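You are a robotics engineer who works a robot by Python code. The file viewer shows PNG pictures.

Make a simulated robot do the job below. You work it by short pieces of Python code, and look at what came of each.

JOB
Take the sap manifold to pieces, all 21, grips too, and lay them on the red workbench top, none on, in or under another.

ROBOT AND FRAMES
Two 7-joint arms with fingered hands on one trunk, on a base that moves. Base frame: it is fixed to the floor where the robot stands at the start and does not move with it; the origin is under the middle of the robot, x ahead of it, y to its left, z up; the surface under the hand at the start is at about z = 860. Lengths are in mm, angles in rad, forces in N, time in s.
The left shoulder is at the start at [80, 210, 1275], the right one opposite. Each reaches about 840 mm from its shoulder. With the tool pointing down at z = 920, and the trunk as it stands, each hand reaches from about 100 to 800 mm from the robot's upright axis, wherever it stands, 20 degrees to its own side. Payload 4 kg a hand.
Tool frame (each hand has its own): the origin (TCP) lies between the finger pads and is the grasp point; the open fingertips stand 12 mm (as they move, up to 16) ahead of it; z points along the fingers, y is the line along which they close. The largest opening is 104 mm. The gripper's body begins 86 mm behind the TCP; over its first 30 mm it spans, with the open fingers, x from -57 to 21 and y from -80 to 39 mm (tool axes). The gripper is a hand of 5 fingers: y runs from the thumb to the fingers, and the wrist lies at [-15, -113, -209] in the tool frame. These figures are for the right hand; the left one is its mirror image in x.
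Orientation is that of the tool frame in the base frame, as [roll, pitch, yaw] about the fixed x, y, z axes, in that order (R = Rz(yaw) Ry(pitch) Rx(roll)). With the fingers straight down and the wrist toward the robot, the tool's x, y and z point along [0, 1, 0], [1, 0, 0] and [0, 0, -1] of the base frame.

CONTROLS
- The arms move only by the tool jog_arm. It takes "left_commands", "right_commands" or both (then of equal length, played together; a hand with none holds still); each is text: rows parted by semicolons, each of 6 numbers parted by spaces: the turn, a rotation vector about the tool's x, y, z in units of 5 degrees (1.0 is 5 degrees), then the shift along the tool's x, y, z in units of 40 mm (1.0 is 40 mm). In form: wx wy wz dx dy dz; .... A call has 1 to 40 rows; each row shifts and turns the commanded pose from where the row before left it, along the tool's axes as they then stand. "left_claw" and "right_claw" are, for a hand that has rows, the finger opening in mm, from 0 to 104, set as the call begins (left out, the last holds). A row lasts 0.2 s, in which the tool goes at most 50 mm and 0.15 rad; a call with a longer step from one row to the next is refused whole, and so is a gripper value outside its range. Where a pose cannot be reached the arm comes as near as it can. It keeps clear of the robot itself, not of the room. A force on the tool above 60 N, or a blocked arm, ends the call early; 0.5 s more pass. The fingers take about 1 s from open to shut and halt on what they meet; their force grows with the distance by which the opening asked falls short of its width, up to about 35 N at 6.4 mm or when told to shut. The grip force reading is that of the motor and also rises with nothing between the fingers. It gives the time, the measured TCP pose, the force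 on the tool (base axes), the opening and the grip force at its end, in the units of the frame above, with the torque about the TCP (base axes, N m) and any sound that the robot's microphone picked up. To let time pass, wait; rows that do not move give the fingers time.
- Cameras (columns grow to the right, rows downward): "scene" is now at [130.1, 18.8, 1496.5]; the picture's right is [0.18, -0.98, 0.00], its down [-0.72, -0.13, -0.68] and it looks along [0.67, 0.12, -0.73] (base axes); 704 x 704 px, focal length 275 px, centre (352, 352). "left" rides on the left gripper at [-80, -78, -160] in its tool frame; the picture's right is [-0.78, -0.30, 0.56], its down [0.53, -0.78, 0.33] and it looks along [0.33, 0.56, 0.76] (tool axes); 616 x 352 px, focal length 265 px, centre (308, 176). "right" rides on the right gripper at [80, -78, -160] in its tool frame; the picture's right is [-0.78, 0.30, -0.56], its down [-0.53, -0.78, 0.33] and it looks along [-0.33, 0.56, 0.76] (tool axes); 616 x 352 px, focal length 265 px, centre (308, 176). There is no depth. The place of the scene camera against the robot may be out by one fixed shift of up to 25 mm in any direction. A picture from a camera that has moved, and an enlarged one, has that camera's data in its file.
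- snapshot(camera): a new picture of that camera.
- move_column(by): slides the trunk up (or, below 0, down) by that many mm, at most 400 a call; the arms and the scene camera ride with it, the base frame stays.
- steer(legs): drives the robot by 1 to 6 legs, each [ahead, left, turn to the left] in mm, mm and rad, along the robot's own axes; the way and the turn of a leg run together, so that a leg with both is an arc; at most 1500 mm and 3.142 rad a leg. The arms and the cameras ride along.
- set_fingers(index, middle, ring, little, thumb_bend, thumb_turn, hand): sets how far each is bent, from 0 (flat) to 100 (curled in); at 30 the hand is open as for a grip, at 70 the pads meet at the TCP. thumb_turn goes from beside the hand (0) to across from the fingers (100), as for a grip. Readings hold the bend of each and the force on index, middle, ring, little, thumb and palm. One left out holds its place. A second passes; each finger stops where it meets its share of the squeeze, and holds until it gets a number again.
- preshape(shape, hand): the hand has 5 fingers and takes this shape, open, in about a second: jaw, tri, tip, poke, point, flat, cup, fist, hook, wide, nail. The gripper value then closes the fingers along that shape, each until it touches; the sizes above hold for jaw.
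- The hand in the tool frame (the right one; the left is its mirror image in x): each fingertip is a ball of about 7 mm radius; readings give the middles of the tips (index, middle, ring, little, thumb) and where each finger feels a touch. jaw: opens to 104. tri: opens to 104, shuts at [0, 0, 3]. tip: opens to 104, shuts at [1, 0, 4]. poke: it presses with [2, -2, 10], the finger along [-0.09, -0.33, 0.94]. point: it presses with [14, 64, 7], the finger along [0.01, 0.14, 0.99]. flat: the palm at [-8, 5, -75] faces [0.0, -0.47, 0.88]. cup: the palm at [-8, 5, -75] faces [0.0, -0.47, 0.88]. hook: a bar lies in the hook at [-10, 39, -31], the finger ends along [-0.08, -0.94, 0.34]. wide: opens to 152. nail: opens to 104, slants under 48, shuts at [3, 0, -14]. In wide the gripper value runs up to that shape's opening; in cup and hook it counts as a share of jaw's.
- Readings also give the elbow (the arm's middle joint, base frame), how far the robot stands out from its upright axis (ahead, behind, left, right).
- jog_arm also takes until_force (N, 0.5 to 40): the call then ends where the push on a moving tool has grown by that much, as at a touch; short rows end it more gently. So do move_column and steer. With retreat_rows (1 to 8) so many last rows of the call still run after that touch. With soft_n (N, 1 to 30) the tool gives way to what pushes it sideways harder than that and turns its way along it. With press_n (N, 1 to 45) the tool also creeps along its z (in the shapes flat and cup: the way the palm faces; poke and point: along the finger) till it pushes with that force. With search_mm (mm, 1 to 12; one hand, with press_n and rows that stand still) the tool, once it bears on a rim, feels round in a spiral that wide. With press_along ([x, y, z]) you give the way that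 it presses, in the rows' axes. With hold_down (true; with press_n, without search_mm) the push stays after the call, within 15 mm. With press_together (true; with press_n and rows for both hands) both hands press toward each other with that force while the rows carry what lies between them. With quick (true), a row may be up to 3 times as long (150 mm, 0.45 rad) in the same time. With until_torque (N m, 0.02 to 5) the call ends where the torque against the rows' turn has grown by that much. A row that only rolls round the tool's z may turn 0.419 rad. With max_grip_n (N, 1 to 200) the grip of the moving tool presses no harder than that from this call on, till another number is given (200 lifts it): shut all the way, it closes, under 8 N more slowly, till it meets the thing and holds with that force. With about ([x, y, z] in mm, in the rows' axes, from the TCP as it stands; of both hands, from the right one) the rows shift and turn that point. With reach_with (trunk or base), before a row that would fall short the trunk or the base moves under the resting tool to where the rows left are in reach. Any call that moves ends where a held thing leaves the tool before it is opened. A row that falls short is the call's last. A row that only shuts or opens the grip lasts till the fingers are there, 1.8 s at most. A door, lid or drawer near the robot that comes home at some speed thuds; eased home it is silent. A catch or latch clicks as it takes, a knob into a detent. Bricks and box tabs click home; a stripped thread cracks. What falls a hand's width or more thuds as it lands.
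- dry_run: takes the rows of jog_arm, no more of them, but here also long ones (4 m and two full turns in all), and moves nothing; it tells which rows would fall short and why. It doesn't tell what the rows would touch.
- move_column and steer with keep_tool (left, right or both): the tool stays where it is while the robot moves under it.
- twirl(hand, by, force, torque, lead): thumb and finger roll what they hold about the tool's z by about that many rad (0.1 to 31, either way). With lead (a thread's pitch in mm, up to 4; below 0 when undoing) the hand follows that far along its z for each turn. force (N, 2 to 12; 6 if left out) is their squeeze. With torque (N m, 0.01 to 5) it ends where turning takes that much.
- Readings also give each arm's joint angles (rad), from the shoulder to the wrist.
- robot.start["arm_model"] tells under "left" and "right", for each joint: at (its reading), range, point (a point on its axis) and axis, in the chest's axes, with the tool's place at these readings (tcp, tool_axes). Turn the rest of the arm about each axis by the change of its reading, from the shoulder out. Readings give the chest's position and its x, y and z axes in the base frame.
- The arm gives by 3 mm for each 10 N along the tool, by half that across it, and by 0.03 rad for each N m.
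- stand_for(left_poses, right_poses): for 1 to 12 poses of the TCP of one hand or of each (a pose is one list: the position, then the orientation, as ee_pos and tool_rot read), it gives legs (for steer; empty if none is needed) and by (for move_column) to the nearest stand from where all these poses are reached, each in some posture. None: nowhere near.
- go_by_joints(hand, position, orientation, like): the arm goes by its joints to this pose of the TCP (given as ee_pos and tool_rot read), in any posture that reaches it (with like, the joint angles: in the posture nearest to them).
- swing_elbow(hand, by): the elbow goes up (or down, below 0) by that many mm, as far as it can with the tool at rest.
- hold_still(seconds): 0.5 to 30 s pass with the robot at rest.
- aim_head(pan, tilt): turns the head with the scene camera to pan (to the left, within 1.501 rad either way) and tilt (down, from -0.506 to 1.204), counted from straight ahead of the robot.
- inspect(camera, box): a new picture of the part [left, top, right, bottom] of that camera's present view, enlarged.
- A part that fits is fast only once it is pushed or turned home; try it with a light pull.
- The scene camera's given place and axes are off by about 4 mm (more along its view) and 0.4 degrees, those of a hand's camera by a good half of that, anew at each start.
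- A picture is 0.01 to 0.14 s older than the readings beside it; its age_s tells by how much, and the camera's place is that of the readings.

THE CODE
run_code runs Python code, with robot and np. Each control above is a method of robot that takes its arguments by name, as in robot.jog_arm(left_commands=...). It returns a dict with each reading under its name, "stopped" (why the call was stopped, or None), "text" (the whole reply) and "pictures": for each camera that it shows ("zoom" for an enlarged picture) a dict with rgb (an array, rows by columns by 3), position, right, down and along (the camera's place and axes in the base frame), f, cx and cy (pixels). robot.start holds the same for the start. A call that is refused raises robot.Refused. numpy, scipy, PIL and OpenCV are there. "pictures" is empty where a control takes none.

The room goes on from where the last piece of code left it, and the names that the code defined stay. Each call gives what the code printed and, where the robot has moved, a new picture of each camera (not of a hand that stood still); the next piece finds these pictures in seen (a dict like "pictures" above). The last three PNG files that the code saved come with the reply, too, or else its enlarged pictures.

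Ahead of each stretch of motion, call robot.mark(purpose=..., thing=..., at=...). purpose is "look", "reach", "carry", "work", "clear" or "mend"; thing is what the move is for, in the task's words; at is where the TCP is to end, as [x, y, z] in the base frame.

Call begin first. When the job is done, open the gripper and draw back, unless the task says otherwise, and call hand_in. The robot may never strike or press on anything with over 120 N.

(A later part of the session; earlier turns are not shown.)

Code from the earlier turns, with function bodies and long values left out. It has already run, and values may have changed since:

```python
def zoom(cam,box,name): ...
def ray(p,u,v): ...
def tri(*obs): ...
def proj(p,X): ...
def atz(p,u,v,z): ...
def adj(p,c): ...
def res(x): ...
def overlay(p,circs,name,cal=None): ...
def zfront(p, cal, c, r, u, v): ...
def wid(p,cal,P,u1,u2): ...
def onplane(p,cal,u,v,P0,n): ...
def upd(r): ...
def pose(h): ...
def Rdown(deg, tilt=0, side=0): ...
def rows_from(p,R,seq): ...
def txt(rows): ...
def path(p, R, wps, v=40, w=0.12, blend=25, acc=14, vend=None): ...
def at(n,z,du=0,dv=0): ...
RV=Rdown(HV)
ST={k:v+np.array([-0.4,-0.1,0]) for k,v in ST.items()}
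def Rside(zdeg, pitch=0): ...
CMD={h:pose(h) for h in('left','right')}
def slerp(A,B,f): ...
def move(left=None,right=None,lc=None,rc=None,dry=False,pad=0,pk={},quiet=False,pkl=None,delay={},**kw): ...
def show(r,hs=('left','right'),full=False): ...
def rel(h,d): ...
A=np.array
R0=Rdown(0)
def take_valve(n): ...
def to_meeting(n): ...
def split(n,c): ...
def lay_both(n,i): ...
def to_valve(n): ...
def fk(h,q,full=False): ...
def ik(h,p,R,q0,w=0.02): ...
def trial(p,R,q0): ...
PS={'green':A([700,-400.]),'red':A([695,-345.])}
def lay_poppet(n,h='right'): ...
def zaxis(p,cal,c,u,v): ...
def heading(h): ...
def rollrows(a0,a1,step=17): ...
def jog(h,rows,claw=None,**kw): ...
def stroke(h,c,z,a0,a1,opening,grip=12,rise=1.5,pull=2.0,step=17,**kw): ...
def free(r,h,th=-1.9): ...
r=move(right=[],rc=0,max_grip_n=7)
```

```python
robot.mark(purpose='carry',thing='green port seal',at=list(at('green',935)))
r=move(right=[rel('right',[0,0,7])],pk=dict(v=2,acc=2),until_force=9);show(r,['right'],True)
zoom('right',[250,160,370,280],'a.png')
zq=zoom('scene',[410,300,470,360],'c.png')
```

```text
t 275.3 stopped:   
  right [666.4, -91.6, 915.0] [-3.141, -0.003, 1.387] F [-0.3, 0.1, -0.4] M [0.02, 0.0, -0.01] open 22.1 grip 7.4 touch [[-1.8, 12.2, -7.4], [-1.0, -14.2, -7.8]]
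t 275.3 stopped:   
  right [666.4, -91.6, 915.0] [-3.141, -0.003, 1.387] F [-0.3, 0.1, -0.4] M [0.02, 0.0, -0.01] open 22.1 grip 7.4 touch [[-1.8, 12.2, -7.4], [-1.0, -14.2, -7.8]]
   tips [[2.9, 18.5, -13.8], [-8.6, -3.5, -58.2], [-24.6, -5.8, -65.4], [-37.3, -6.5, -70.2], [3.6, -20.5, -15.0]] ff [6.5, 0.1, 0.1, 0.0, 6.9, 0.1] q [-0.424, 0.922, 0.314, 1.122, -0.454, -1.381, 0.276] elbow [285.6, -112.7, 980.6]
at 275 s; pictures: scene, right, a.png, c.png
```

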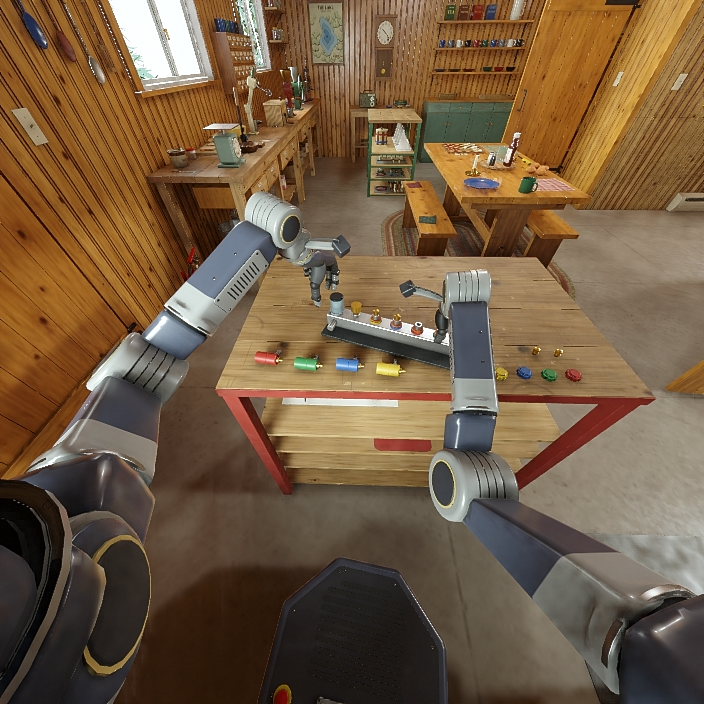

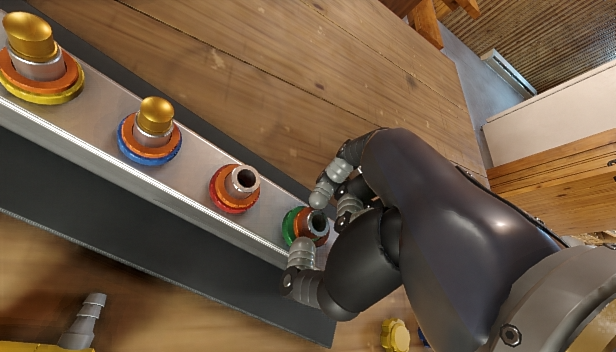

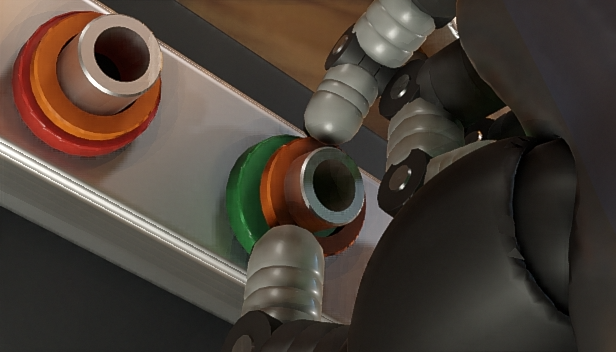

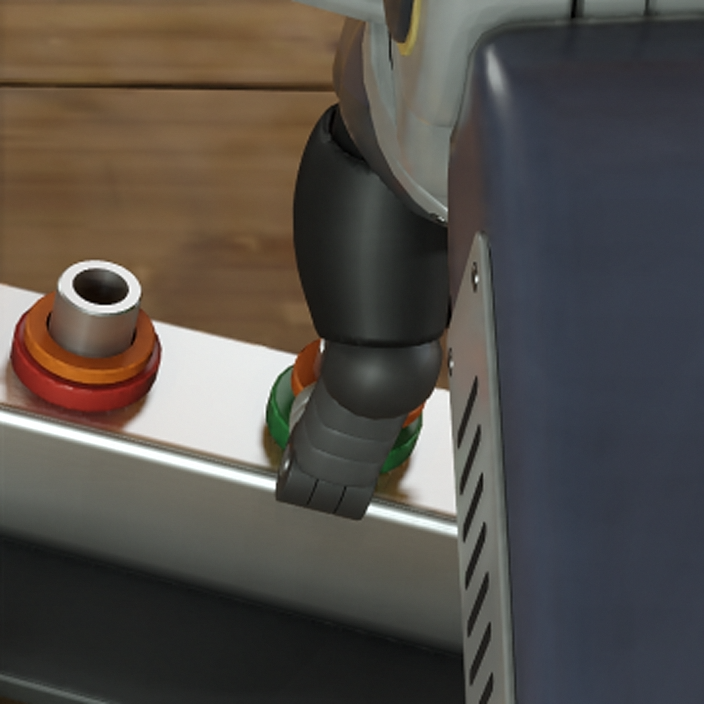

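```python
SS={'green':A([690,-292.]),'red':A([683,-240.])}
def lay_seal(n,h='right'):
    s=SS[n];Rp=Rdown(-10 if h=='right' else 0)
    robot.mark(purpose='carry',thing=n+' port seal',at=[*s,855])
    via=at('gauge',955,du=-45) if h=='right' else at('jar',960,du=45)
    r=move(**{h:[rel(h,[0,0,18])]},pk=dict(v=4,acc=3),until_force=6,quiet=True)
    if r['stopped']:return r
    r=move(**{h:[rel(h,[0,0,22]),(via,RV),(A([*s,910]),Rp),(A([*s,862]),Rp)]},pk=dict(v=30,acc=10,blend=14))
    if r['stopped']:return r
    r=move(**{h:[rel(h,[0,0,-12])]},pk=dict(v=2.5,acc=3),until_force=1.5)
    zoom(h,[250,160,370,280],'a.png')
    robot.mark(purpose='clear',thing=n+' port seal',at=[*s,910])
    r=move(**{h:[],h[0]+'c':40},quiet=True)
    zoom(h,[250,160,370,280],'b.png')
    return r
r=lay_seal('green')
```

```text
t 280.5 stopped:   
  right [689.9, -292.2, 859.7] [-3.139, -0.001, 1.396] F [0.5, 0.1, -0.2] M [-0.04, 0.04, 0.01] open 21.9 grip 7.2 touch [[-2.4, 13.1, -7.9], [-0.9, -14.0, -8.2]]
t 282.0 stopped: stopped in row 5 (right hand): the force on the tool changed by as much as   
  right [690.8, -292.6, 853.6] [-3.139, -0.001, 1.396] F [0.4, 0.8, 0.1] M [-0.03, 0.01, 0.01] open 21.9 grip 7.1 touch [[-0.7, 12.8, -7.7], [-2.5, -13.3, -7.1]]
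at 284 s; pictures: scene, right, a.png, b.png
```

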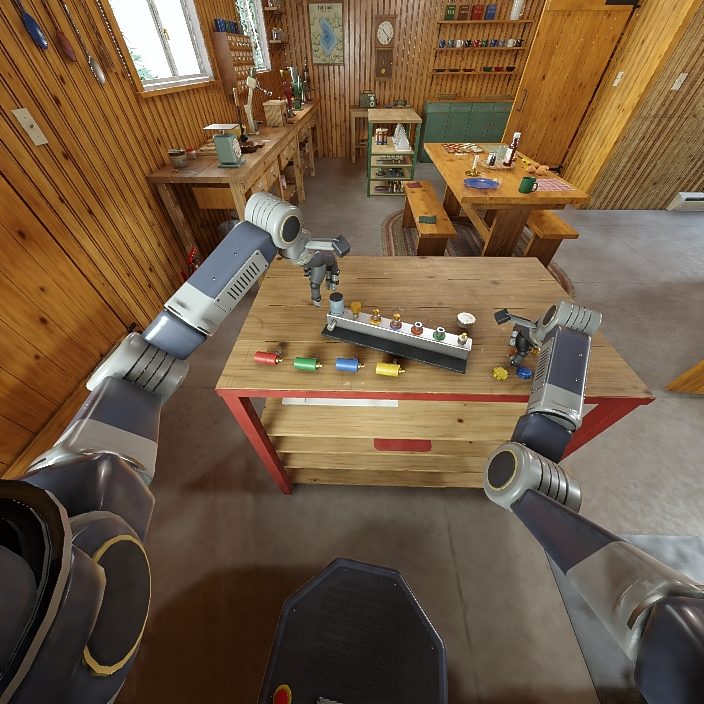

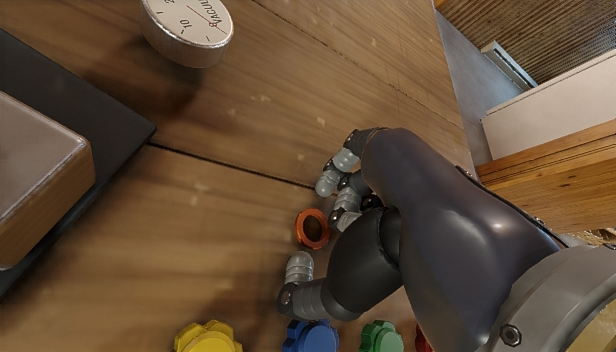

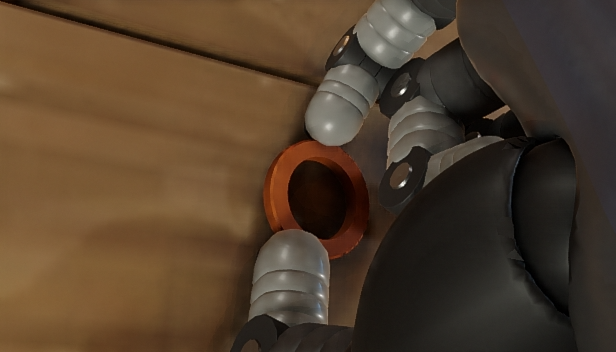

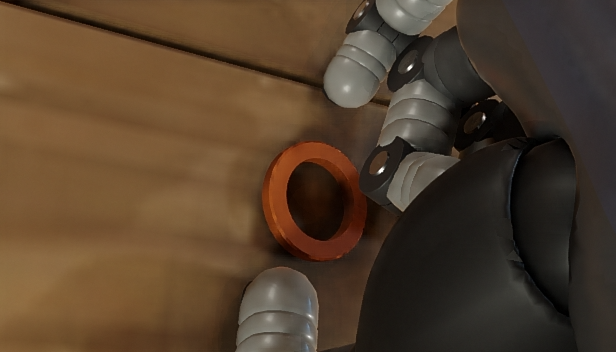

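```python
def grab_seal(n,h='right',du=0,dv=2):
    r=move(**{h:[(at(n,914,du=du,dv=dv),RV)]},pk=dict(v=14,acc=8),quiet=True)
    r=move(**{h:[(at(n,909,du=du,dv=dv),RV)]},pk=dict(v=3,acc=3),until_force=1.5)
    r=move(**{h:[],h[0]+'c':0},max_grip_n=7)
    zoom(h,[250,160,370,280],'c.png')
    robot.mark(purpose='carry',thing=n+' port seal',at=list(at(n,935)))
    r=move(**{h:[rel(h,[0,0,7])]},pk=dict(v=2.5,acc=2),until_force=9)
    return r
robot.mark(purpose='reach',thing='red port seal',at=list(at('red',909)))
r=move(right=[rel('right',[0,0,55]),(at('gauge',955,du=-45),RV),(at('red',958,dv=2),RV),(at('red',938,dv=2),RV)],pk=dict(blend=12))
za=zoom('right',[240,180,350,290],'a.png')
overlay(za,[(ST['red'],933,9),(ST['red'],921.3,14),(ST['red'],916.5,16)],'a.png')
r=grab_seal('red')
zoom('right',[250,160,370,280],'b.png')
```

```text
t 287.0 stopped:   
  right [677.1, -37.6, 937.4] [3.141, 0.002, 1.386] F [-0.2, -0.6, 0.1] M [0.01, 0.03, 0.03] open 40.6 grip 0.1 touch []
t 288.7 stopped:   
  right [675.9, -36.6, 908.3] [3.141, 0.0, 1.386] F [0.3, -0.1, 0.8] M [-0.01, -0.01, -0.02] open 40.6 grip 0.1 touch [[-8.7, 2.5, -23.9]]
t 290.6 stopped:   
  right [676.1, -36.9, 908.3] [3.141, 0.002, 1.384] F [0.7, 0.7, 0.4] M [-0.01, 0.02, 0.02] open 24.7 grip 6.6 touch [[-0.2, 14.7, -8.6], [-1.3, -13.4, -8.8]]
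t 291.9 stopped:   
  right [675.1, -34.8, 914.9] [3.141, 0.0, 1.386] F [0.1, -0.2, -0.2] M [0.0, -0.01, -0.03] open 24.3 grip 7.1 touch [[-0.8, 15.0, -9.3], [-0.6, -12.8, -8.2]]
at 292 s; pictures: scene, right, a.png, c.png, b.png
```

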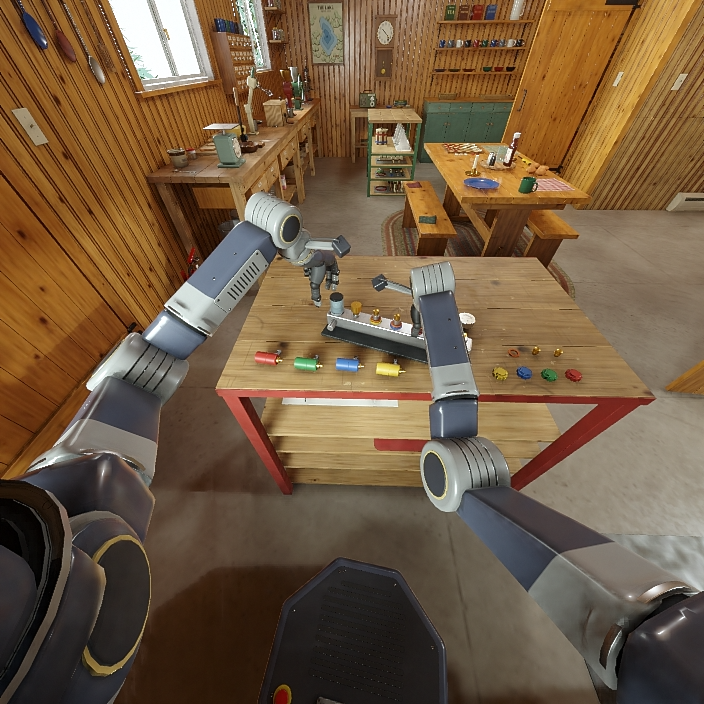

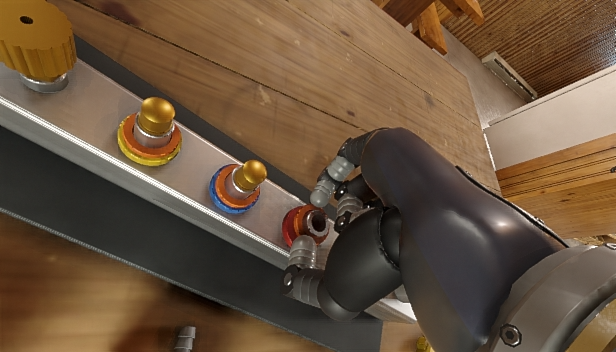

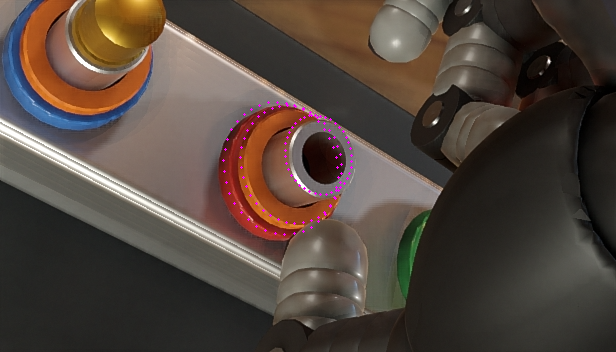

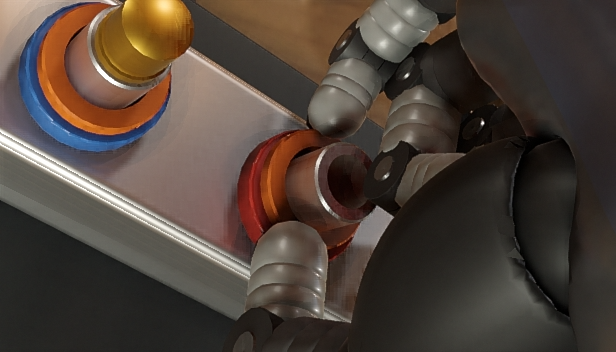

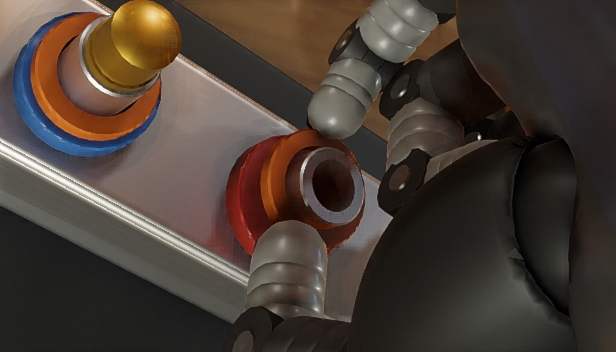

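```python
SS['red']=A([688,-242.])
r=lay_seal('red')
if r['stopped'] is None:
    robot.mark(purpose='reach',thing='blue port poppet',at=list(at('blue',944.5)))
    r=upd(robot.preshape(shape='tip',hand='left'))
    r=move(right=[rel('right',[0,0,60]),(A([670,-255,965.]),Rdown(-10))],left=[(at('yellow',1005,dv=-15),RV),(at('blue',998),RV),(at('blue',968),RV)],lc=32,pk=dict(blend=14))
    za=zoom('left',[266,180,376,290],'c.png')
    overlay(za,[(ST['blue'],945,7.5),(ST['blue'],921.3,14),(ST['blue'],916.5,16)],'c.png')
```

```text
t 296.8 stopped:   
  right [688.8, -242.0, 861.2] [-3.14, 0.001, 1.395] F [0.0, 0.4, 0.5] M [-0.01, 0.01, -0.02] open 24.2 grip 6.9 touch [[0.2, 14.9, -8.8], [-1.3, -13.5, -7.8]]
t 298.4 stopped: stopped in row 5 (right hand): the force on the tool changed by as much as   
  right [688.1, -240.2, 853.1] [-3.14, 0.001, 1.395] F [-0.5, 0.9, 0.0] M [-0.01, 0.01, -0.01] open 24.2 grip 7.4 touch [[0.1, 15.4, -9.0], [-0.3, -13.4, -8.2]]
t 303.7 stopped:   
  left [684.3, 19.1, 967.3] [3.14, -0.002, 1.383] F [0.6, -1.1, 0.7] M [0.0, 0.0, 0.01] open 31.9 grip 0.0 touch []
  right [670.3, -255.6, 963.4] [-3.14, 0.001, 1.395] F [-0.5, 0.5, 0.0] M [-0.02, -0.01, -0.04] open 41.1 grip 0.1 touch []
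at 304 s; pictures: scene, right, left, a.png, b.png, c.png
```

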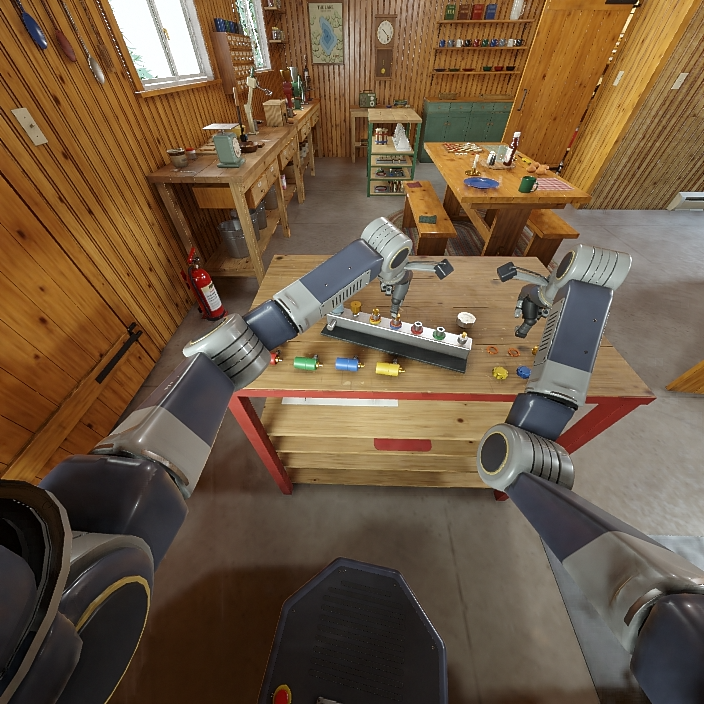

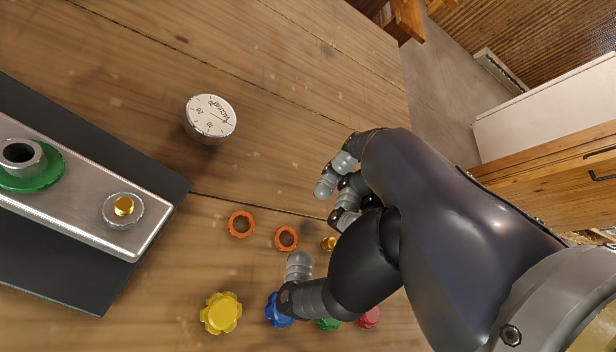

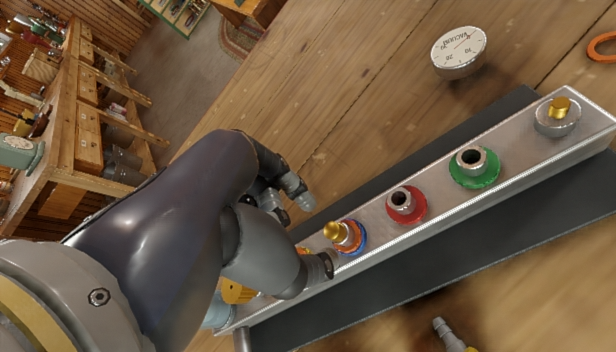

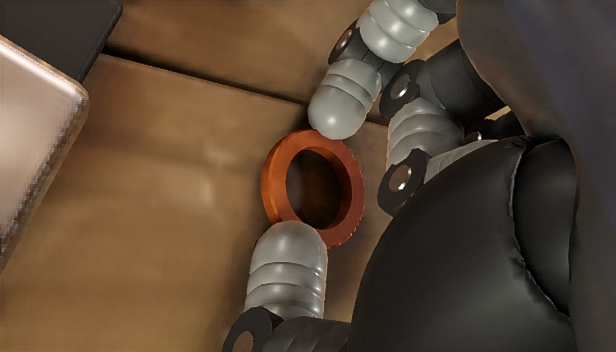

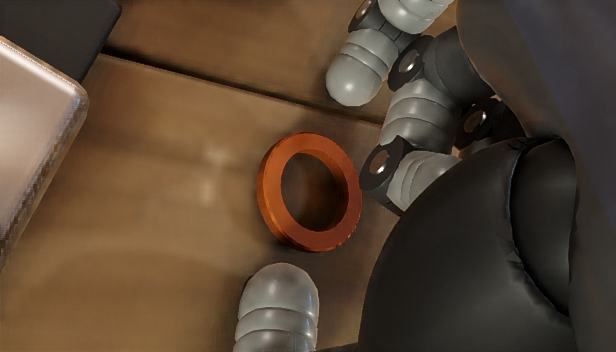

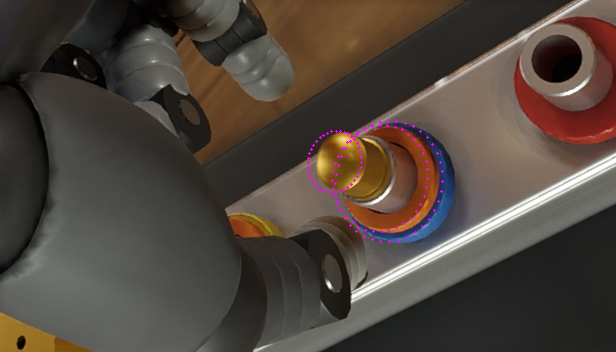

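```python
PS['blue']=A([638,320.]);PS['yellow']=A([642,270.])
r=move(left=[(at('blue',944.5,du=-1,dv=0.5),RV)],pk=dict(v=14,acc=8),quiet=True)
r=move(left=[],lc=0,max_grip_n=8)
if 6<r['left_opening']<14:
    r=lay_poppet('blue','left')
    zoom('left',[266,180,376,290],'b.png')
    if not r['stopped']:
        robot.mark(purpose='reach',thing='yellow port poppet',at=list(at('yellow',944.5)))
        r=move(left=[rel('left',[0,0,50]),(at('jar',995,du=45,dv=-25),RV),(at('yellow',998),RV),(at('yellow',968,du=-1),RV)],pk=dict(blend=14))
        za=zoom('left',[266,180,376,290],'c.png')
        overlay(za,[(ST['yellow'],945,7.5),(ST['yellow'],921.3,14),(ST['yellow'],916.5,16)],'c.png')
```

```text
t 306.0 stopped:   
  left [686.9, 18.1, 944.8] [3.14, -0.002, 1.383] F [0.9, -0.2, 0.6] M [0.0, -0.01, -0.01] open 9.9 grip 7.7 touch [[-0.1, 7.9, 5.5], [0.1, -8.2, 3.3]]
t 311.1 stopped:   
  left [637.9, 320.8, 884.0] [-3.14, 0.0, 1.568] F [-0.2, 1.2, 1.0] M [-0.01, -0.01, 0.01] open 10.4 grip 4.7 touch [[0.0, 7.0, 3.4], [-1.2, -8.4, 2.2]]
t 312.4 stopped: stopped in row 4 (left hand): the force on the tool changed by as much as w  
  left [638.5, 321.0, 881.5] [-3.14, 0.0, 1.568] F [-0.2, -0.5, -0.4] M [-0.02, 0.01, 0.0] open 10.2 grip 5.8 touch [[0.0, 6.9, 4.2], [-1.0, -8.5, 3.0]]
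t 317.3 stopped:   
  left [695.0, 73.4, 967.0] [-3.14, 0.001, 1.391] F [0.5, 0.0, 0.2] M [-0.04, -0.02, -0.01] open 31.7 grip 0.0 touch []
at 317 s; pictures: scene, left, b.png, c.png
```

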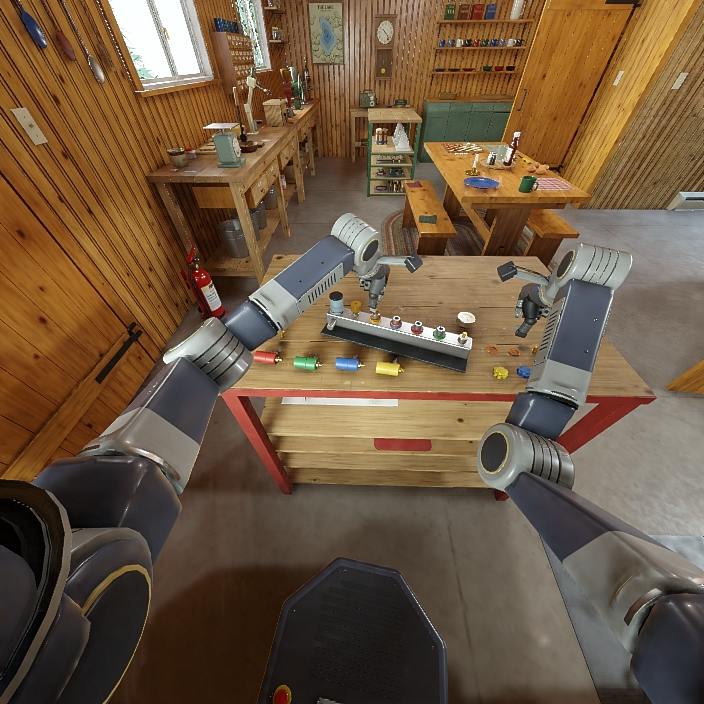

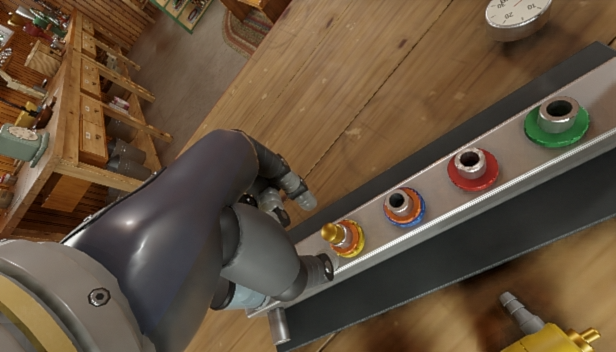

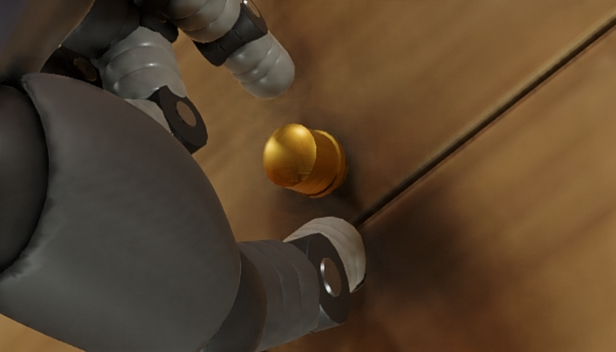

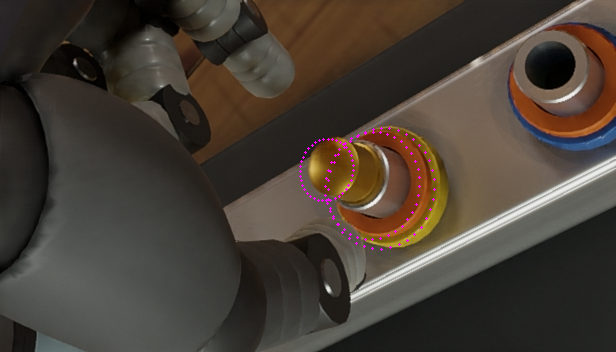

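```python
r=move(left=[(at('yellow',944.5,du=-1,dv=1),RV)],pk=dict(v=14,acc=8),quiet=True)
r=move(left=[],lc=0,max_grip_n=8)
if 6<r['left_opening']<14:
    r=lay_poppet('yellow','left')
    zoom('left',[266,180,376,290],'b.png')
    if not r['stopped']:
        robot.mark(purpose='reach',thing='blue port seal',at=list(at('blue',909)))
        r=move(left=[rel('left',[0,0,55]),(A([660,300,1000.]),R0)],right=[(at('gauge',962),RV),(at('blue',960,dv=2),RV),(at('blue',938,dv=2),RV)],pk=dict(blend=12))
        za=zoom('right',[240,180,350,290],'a.png')
        overlay(za,[(ST['blue'],933,9),(ST['blue'],921.3,14),(ST['blue'],916.5,16)],'a.png')
```

```text
t 320.1 stopped:   
  left [695.8, 73.8, 942.8] [3.137, -0.003, 1.386] F [0.9, 0.0, 0.0] M [0.0, -0.05, -0.01] open 11.2 grip 8.1 touch [[-0.2, 6.4, 4.4], [-0.1, -7.4, 3.2]]
t 324.5 stopped:   
  left [642.8, 268.2, 882.0] [-3.141, -0.002, 1.573] F [0.1, -0.1, -0.1] M [0.0, 0.0, -0.02] open 10.6 grip 8.0 touch [[-0.2, 6.6, 4.0], [0.3, -8.0, 1.7]]
t 325.7 stopped: stopped in row 4 (left hand): the force on the tool changed by as much as w  
  left [644.1, 268.9, 880.0] [-3.141, -0.002, 1.573] F [-0.5, -0.7, -0.1] M [0.0, -0.01, -0.01] open 10.4 grip 7.7 touch [[-0.7, 6.6, 4.5], [-1.5, -8.2, 2.8]]
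t 329.9 stopped:   
  left [661.5, 301.0, 997.5] [-3.141, -0.002, 1.573] F [0.4, -0.1, 0.1] M [0.0, -0.03, -0.02] open 30.3 grip 0.0 touch []
  right [686.9, 22.0, 938.0] [-3.139, 0.001, 1.386] F [0.7, 0.8, 0.6] M [0.0, -0.03, 0.01] open 41.1 grip 0.1 touch []
at 330 s; pictures: scene, right, left, b.png, a.png
```

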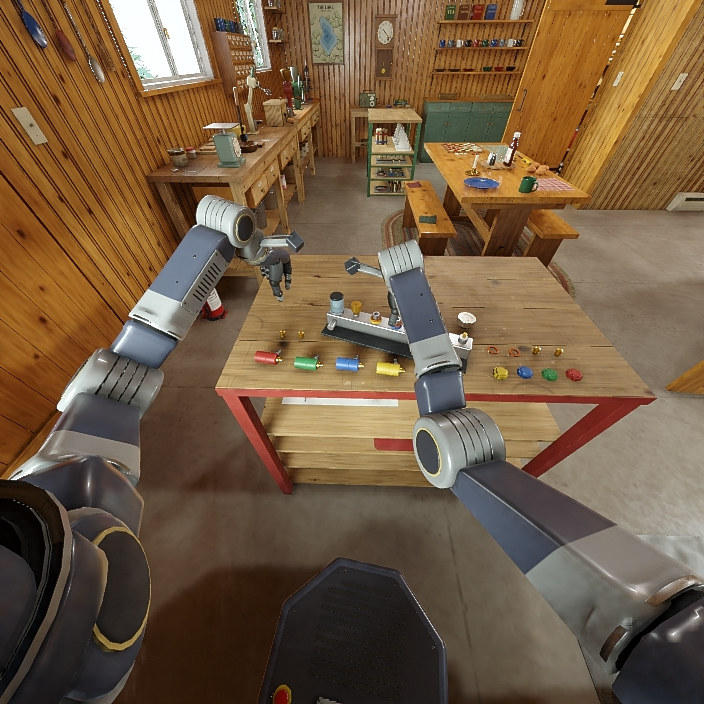

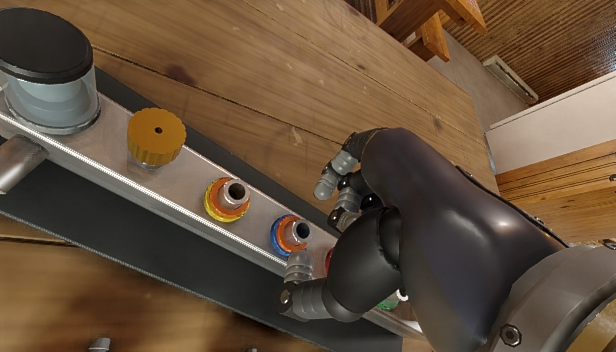

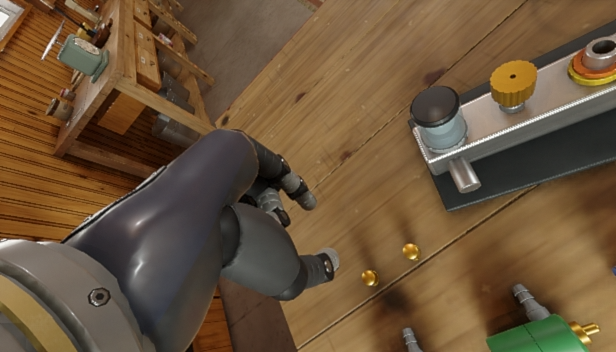

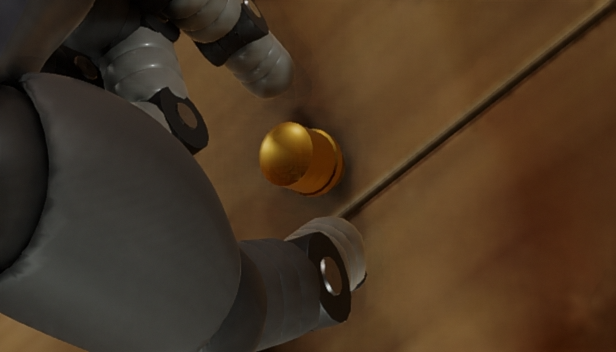

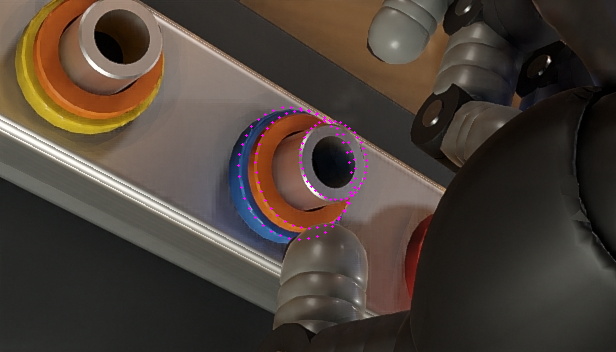

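```python
def grab_seal(n,h='right',du=0,dv=2):
    e=pose(h)[0]-CMD[h][0];e[2]=0
    r=move(**{h:[(at(n,915,du=du,dv=dv)-0.5*e,RV)]},pk=dict(v=14,acc=8))
    e=pose(h)[0]-CMD[h][0];e[2]=0
    r=move(**{h:[(at(n,908.7,du=du,dv=dv)-0.7*e,RV)]},pk=dict(v=3,acc=3),until_force=1.5)
    r=move(**{h:[],h[0]+'c':0},max_grip_n=7)
    robot.mark(purpose='carry',thing=n+' port seal',at=list(at(n,935)))
    r=move(**{h:[rel(h,[0,0,7])]},pk=dict(v=2.5,acc=2),until_force=9)
    zoom(h,[250,160,370,280],'c.png')
    return r
SS['blue']=A([758,-318.]);SS['yellow']=A([756,-266.])
r=grab_seal('blue')
if not r['stopped'] and 20<r['right_opening']<26.5:r=lay_seal('blue')
```

```text
t 331.0 stopped:   
  right [686.3, 18.5, 915.1] [-3.139, 0.001, 1.386] F [-0.2, -0.9, 0.1] M [0.01, -0.01, 0.01] open 41.1 grip 0.1 touch []
t 332.5 stopped:   
  right [686.6, 18.4, 908.3] [-3.139, 0.001, 1.386] F [0.9, 0.5, 1.0] M [-0.03, 0.0, -0.02] open 41.1 grip 0.1 touch [[-9.4, 2.7, -24.1]]
t 334.2 stopped:   
  right [687.0, 17.9, 909.5] [-3.139, 0.001, 1.386] F [2.2, -1.2, 1.4] M [0.01, -0.01, 0.02] open 26.1 grip 7.0 touch [[-0.2, 16.0, -7.8], [0.6, -16.3, -7.3]]
t 336.1 stopped:   
  right [686.7, 16.9, 914.8] [-3.139, 0.001, 1.386] F [0.4, 0.4, -0.7] M [-0.01, -0.03, 0.03] open 21.4 grip 3.1 touch [[0.9, 12.4, -10.9], [1.1, -14.3, -8.2]]
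t 341.5 stopped:   
  right [757.9, -317.4, 862.0] [-3.138, -0.001, 1.396] F [-0.4, 0.6, -0.8] M [0.0, 0.02, 0.02] open 20.2 grip 3.1 touch [[-0.3, 13.9, -8.8], [-0.1, -13.1, -7.9]]
t 342.9 stopped: stopped in row 5 (right hand): the force on the tool changed by as much as   
  right [757.8, -318.9, 854.3] [-3.14, -0.001, 1.396] F [0.0, -0.5, 0.6] M [-0.02, -0.03, 0.01] open 20.8 grip 3.5 touch [[1.1, 14.4, -8.7], [-0.7, -12.2, -8.3]]
at 345 s; pictures: scene, right, c.png, a.png, b.png
```

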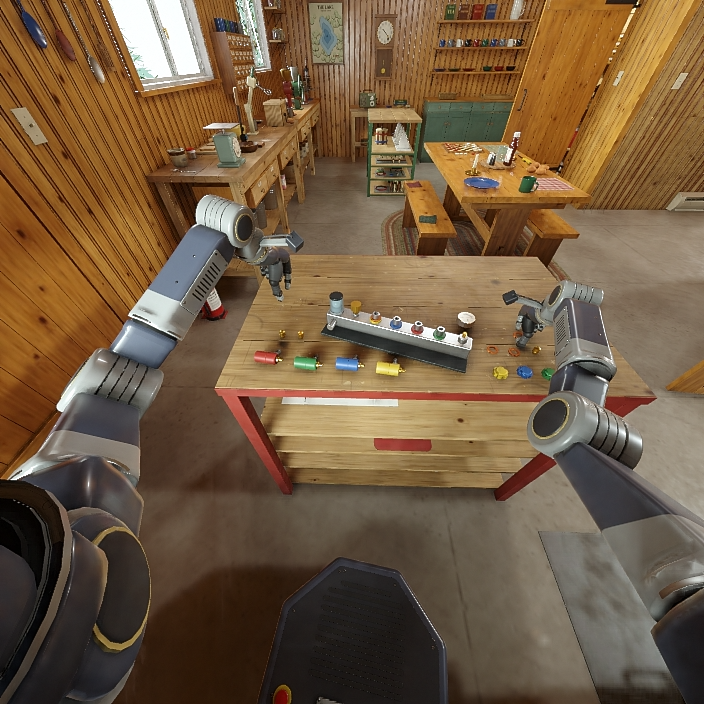

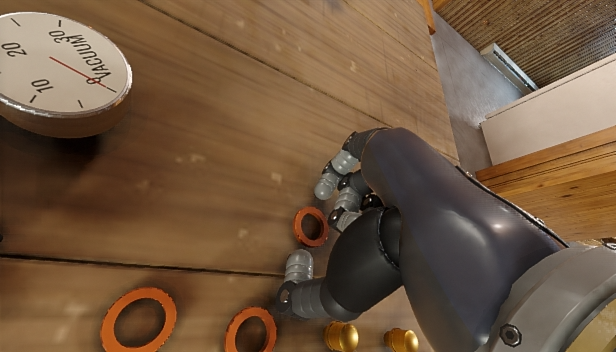

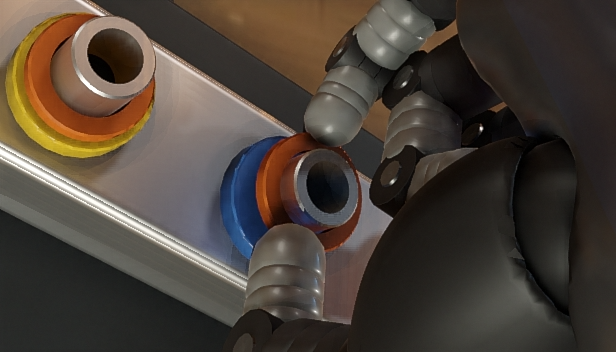

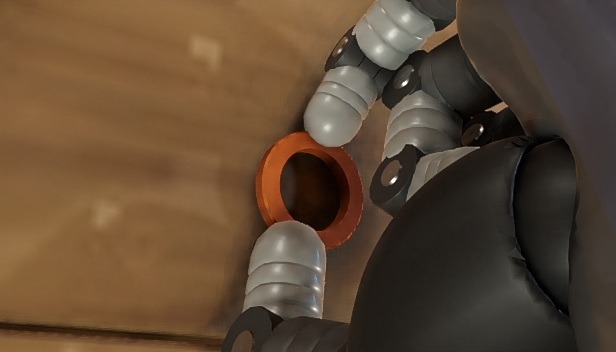

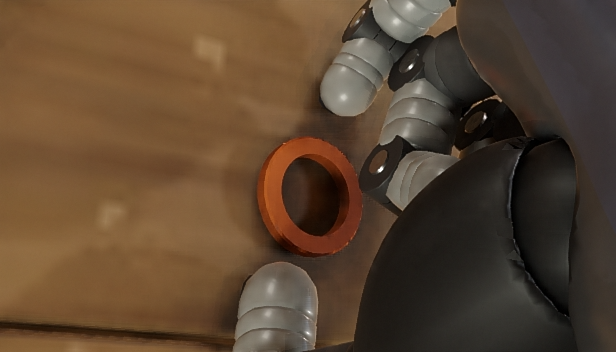

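```python
robot.mark(purpose='reach',thing='yellow port seal',at=list(at('yellow',909)))
W=[rel('right',[0,0,55]),(at('gauge',950,du=-45,dv=15),RV),(at('blue',950,dv=2),RV),(at('yellow',950,dv=2),RV),(at('yellow',936,dv=2),RV)]
d=move(right=W,pk=dict(blend=10),dry=True)
if 'every row is in reach' in d['text']:
    r=move(right=W,pk=dict(blend=10))
    if not r['stopped']:
        r=grab_seal('yellow')
```

```text
15 every row is in reach
right fingertips at the last pose, as now bent (base frame): [[723.0, 69.0, 949.0], [691.0, 65.0, 982.0], [685.0, 51.0, 991.0], [682.0, 39.0, 997.0], [670.0, 80.0, 950.0]]
t 349.2 stopped:   
  right [697.7, 73.7, 934.8] [3.141, 0.001, 1.385] F [-0.6, 0.0, -0.9] M [0.04, 0.04, 0.0] open 41.0 grip 0.1 touch []
t 350.1 stopped:   
  right [697.7, 72.7, 913.6] [-3.14, 0.002, 1.385] F [0.8, 0.3, -0.8] M [0.0, 0.02, 0.0] open 41.0 grip 0.2 touch []
t 351.1 stopped:   
  right [696.3, 73.9, 908.8] [3.141, 0.001, 1.385] F [-0.5, -0.1, 0.0] M [0.0, 0.0, -0.01] open 41.0 grip 0.1 touch []
t 353.0 stopped:   
  right [696.3, 74.4, 908.8] [3.141, 0.001, 1.385] F [1.2, 0.1, 1.5] M [0.01, 0.0, 0.01] open 22.0 grip 7.4 touch [[0.8, 14.0, -8.6], [-0.4, -15.4, -8.3]]
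t 354.2 stopped:   
  right [696.3, 72.5, 914.9] [-3.14, 0.001, 1.385] F [1.4, 0.1, -0.6] M [0.0, 0.0, 0.0] open 21.4 grip 6.4 touch [[-0.9, 13.0, -6.7], [-1.3, -13.8, -7.0]]
at 354 s; pictures: scene, right, c.png
```

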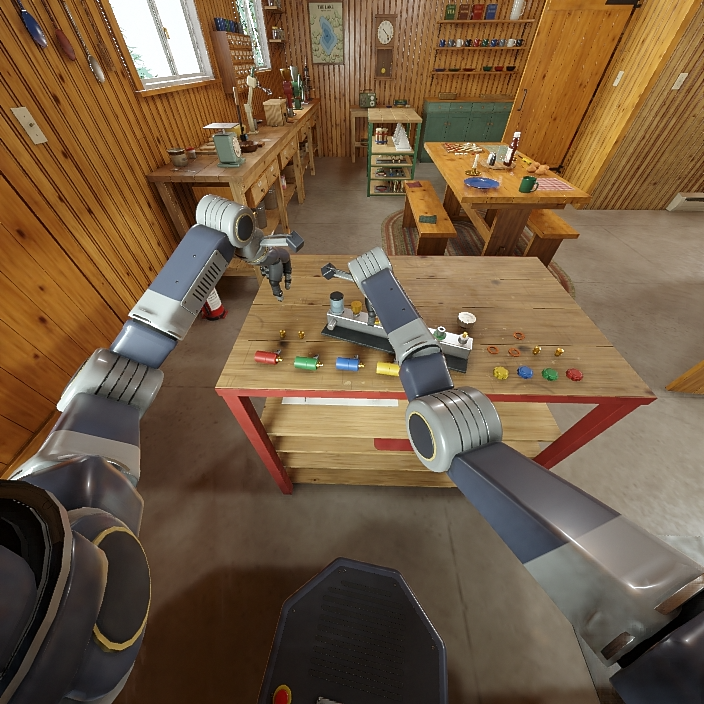

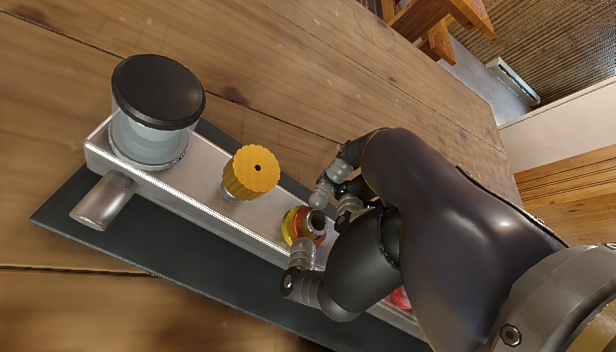

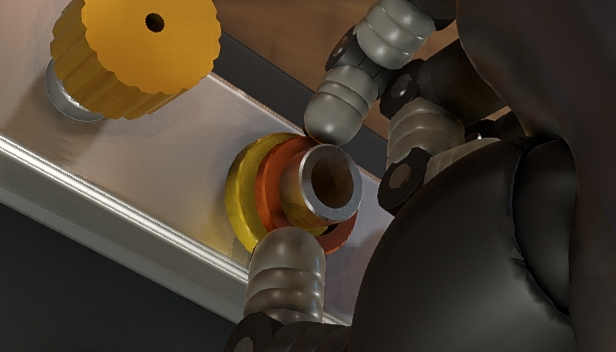

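```python
zj=zoom('right',[85,45,225,185],'c.png')
r=lay_seal('yellow')
```

```text
t 360.4 stopped:   
  right [754.7, -268.2, 860.8] [3.141, -0.002, 1.395] F [-0.2, -0.6, -1.3] M [-0.01, 0.0, -0.01] open 21.3 grip 7.1 touch [[-0.5, 12.7, -8.2], [0.1, -14.7, -8.1]]
t 361.9 stopped: stopped in row 5 (right hand): the force on the tool changed by as much as   
  right [756.2, -266.1, 855.6] [3.141, -0.002, 1.395] F [0.1, 0.1, 0.9] M [0.0, 0.0, 0.01] open 21.4 grip 6.7 touch [[0.4, 12.6, -7.4], [0.5, -15.1, -8.7]]
at 364 s; pictures: scene, right, c.png, a.png, b.png
```

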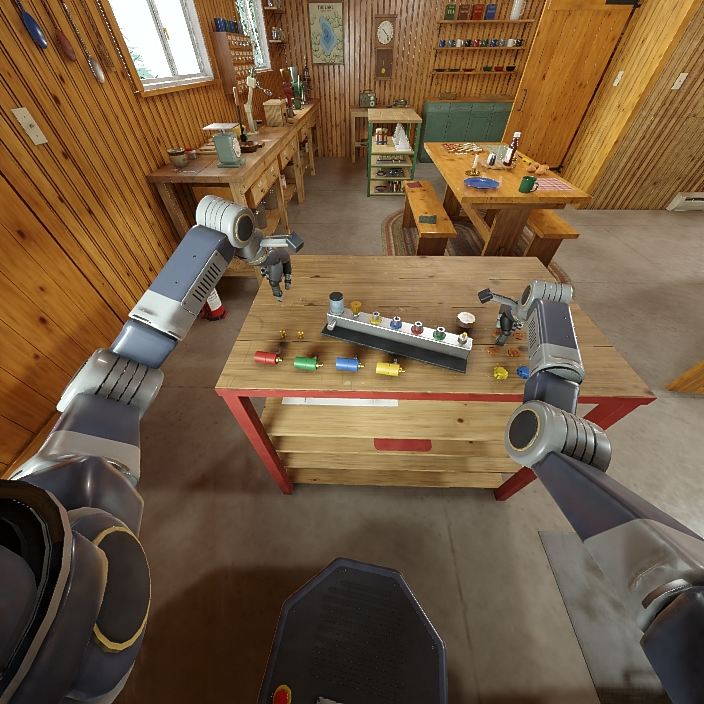

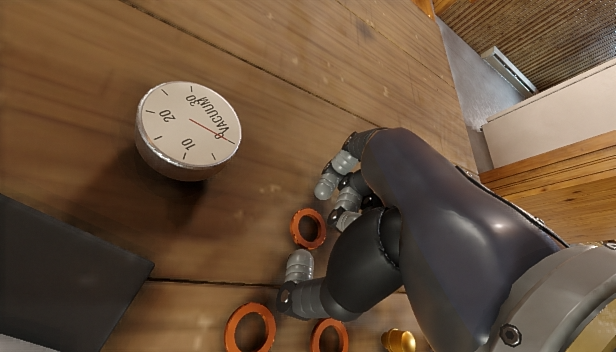

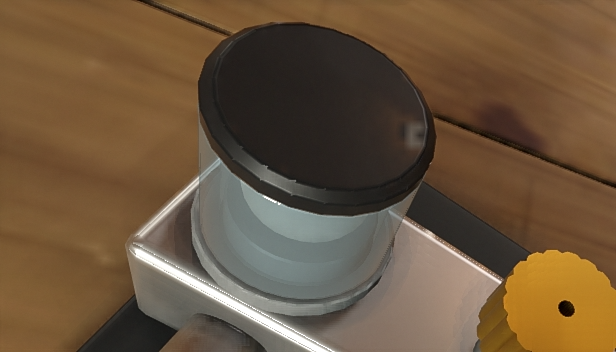

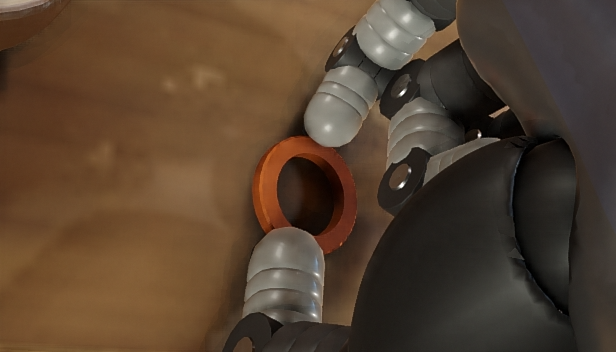

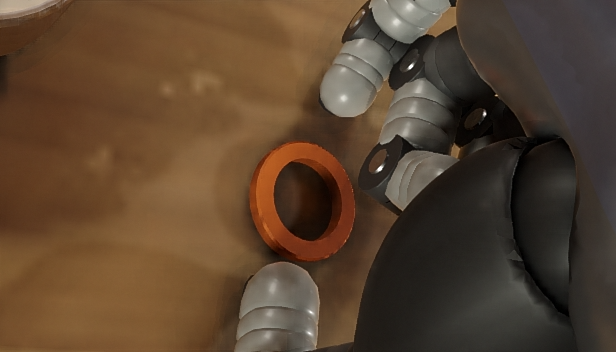

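```python
robot.mark(purpose='reach',thing='clear float cup',at=list(at('jar',948)))
r=move(right=[rel('right',[0,0,60]),(A([640,-260,975.]),Rdown(-5))],left=[(at('jar',1002,du=25),RV),(at('jar',998),RV),(at('jar',976),RV)],lc=56,pk=dict(blend=10))
za=zoom('left',[256,170,386,300],'c.png')
overlay(za,[(ST['jar'],960,16.5),(ST['jar'],915,20)],'c.png')
```

```text
t 366.8 stopped:   
  left [714.6, 186.4, 975.6] [-3.139, -0.001, 1.384] F [-0.6, 0.3, -0.3] M [-0.01, -0.02, 0.02] open 54.4 grip 0.1 touch []
  right [639.7, -261.0, 974.2] [3.139, 0.004, 1.483] F [0.1, -0.6, -0.5] M [0.01, 0.03, 0.0] open 40.6 grip 0.0 touch []
at 367 s; pictures: scene, right, left, c.png
```

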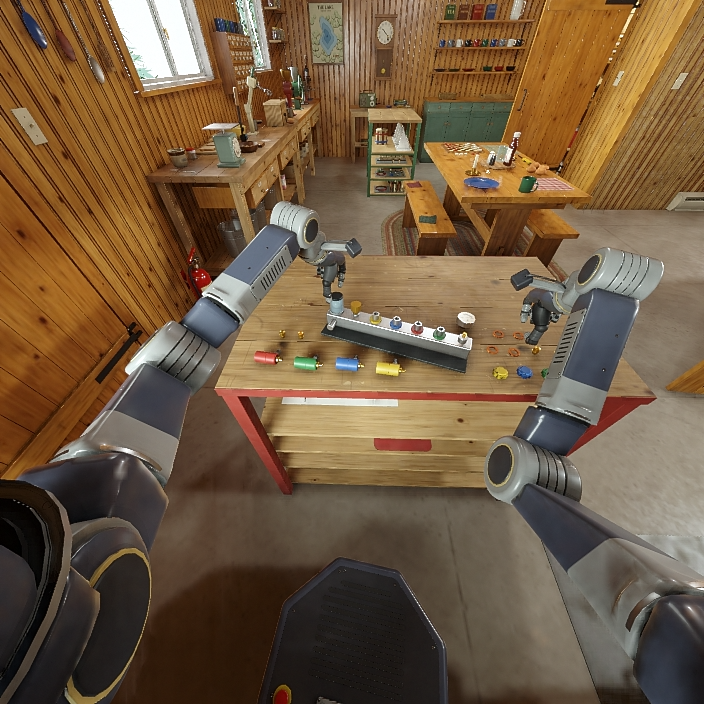

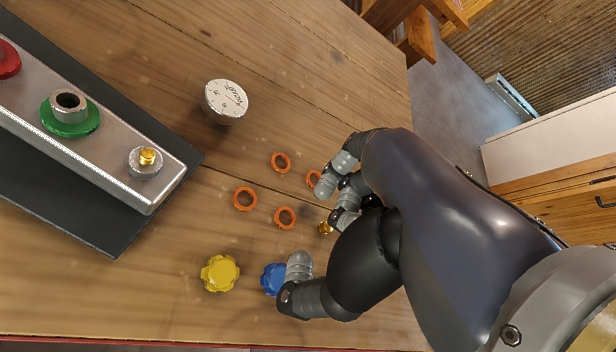

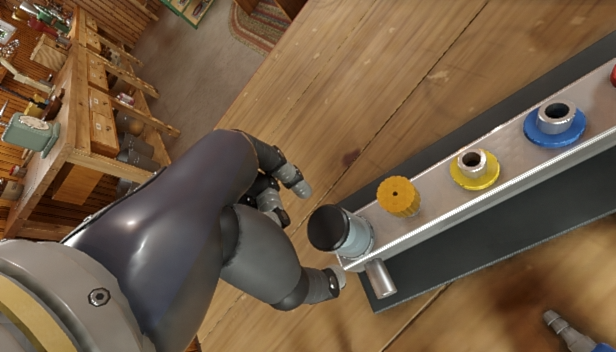

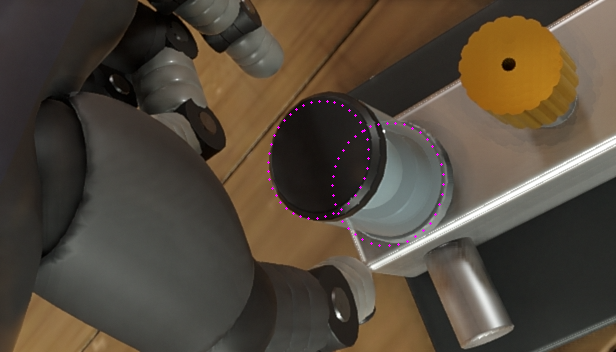

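```python
r=move(left=[(at('jar',948,du=-1,dv=1.5),RV)],pk=dict(v=14,acc=8),quiet=True)
r=move(left=[],lc=0,max_grip_n=15)
robot.mark(purpose='work',thing='clear float cup',at=list(at('jar',960)))
r=move(left=[rel('left',[0,0,10])],pk=dict(v=2,acc=2),until_force=11)
za=zoom('left',[256,170,386,300],'c.png')
zq=zoom('scene',[308,275,378,345],'a.png')
```

```text
t 369.4 stopped:   
  left [717.3, 183.8, 947.8] [-3.139, -0.001, 1.384] F [0.2, 0.6, 0.0] M [0.02, -0.07, 0.03] open 32.8 grip 15.2 touch [[-1.2, 18.8, 2.9], [-1.4, -18.4, 3.1]]
t 371.0 stopped:  heard: pop
  left [717.3, 181.6, 958.3] [-3.139, -0.001, 1.384] F [0.2, -0.5, 0.1] M [0.04, -0.02, -0.02] open 32.0 grip 7.1 touch [[-0.2, 19.0, 4.4], [-2.0, -17.9, 3.2]]
at 371 s; pictures: scene, left, c.png, a.png
```

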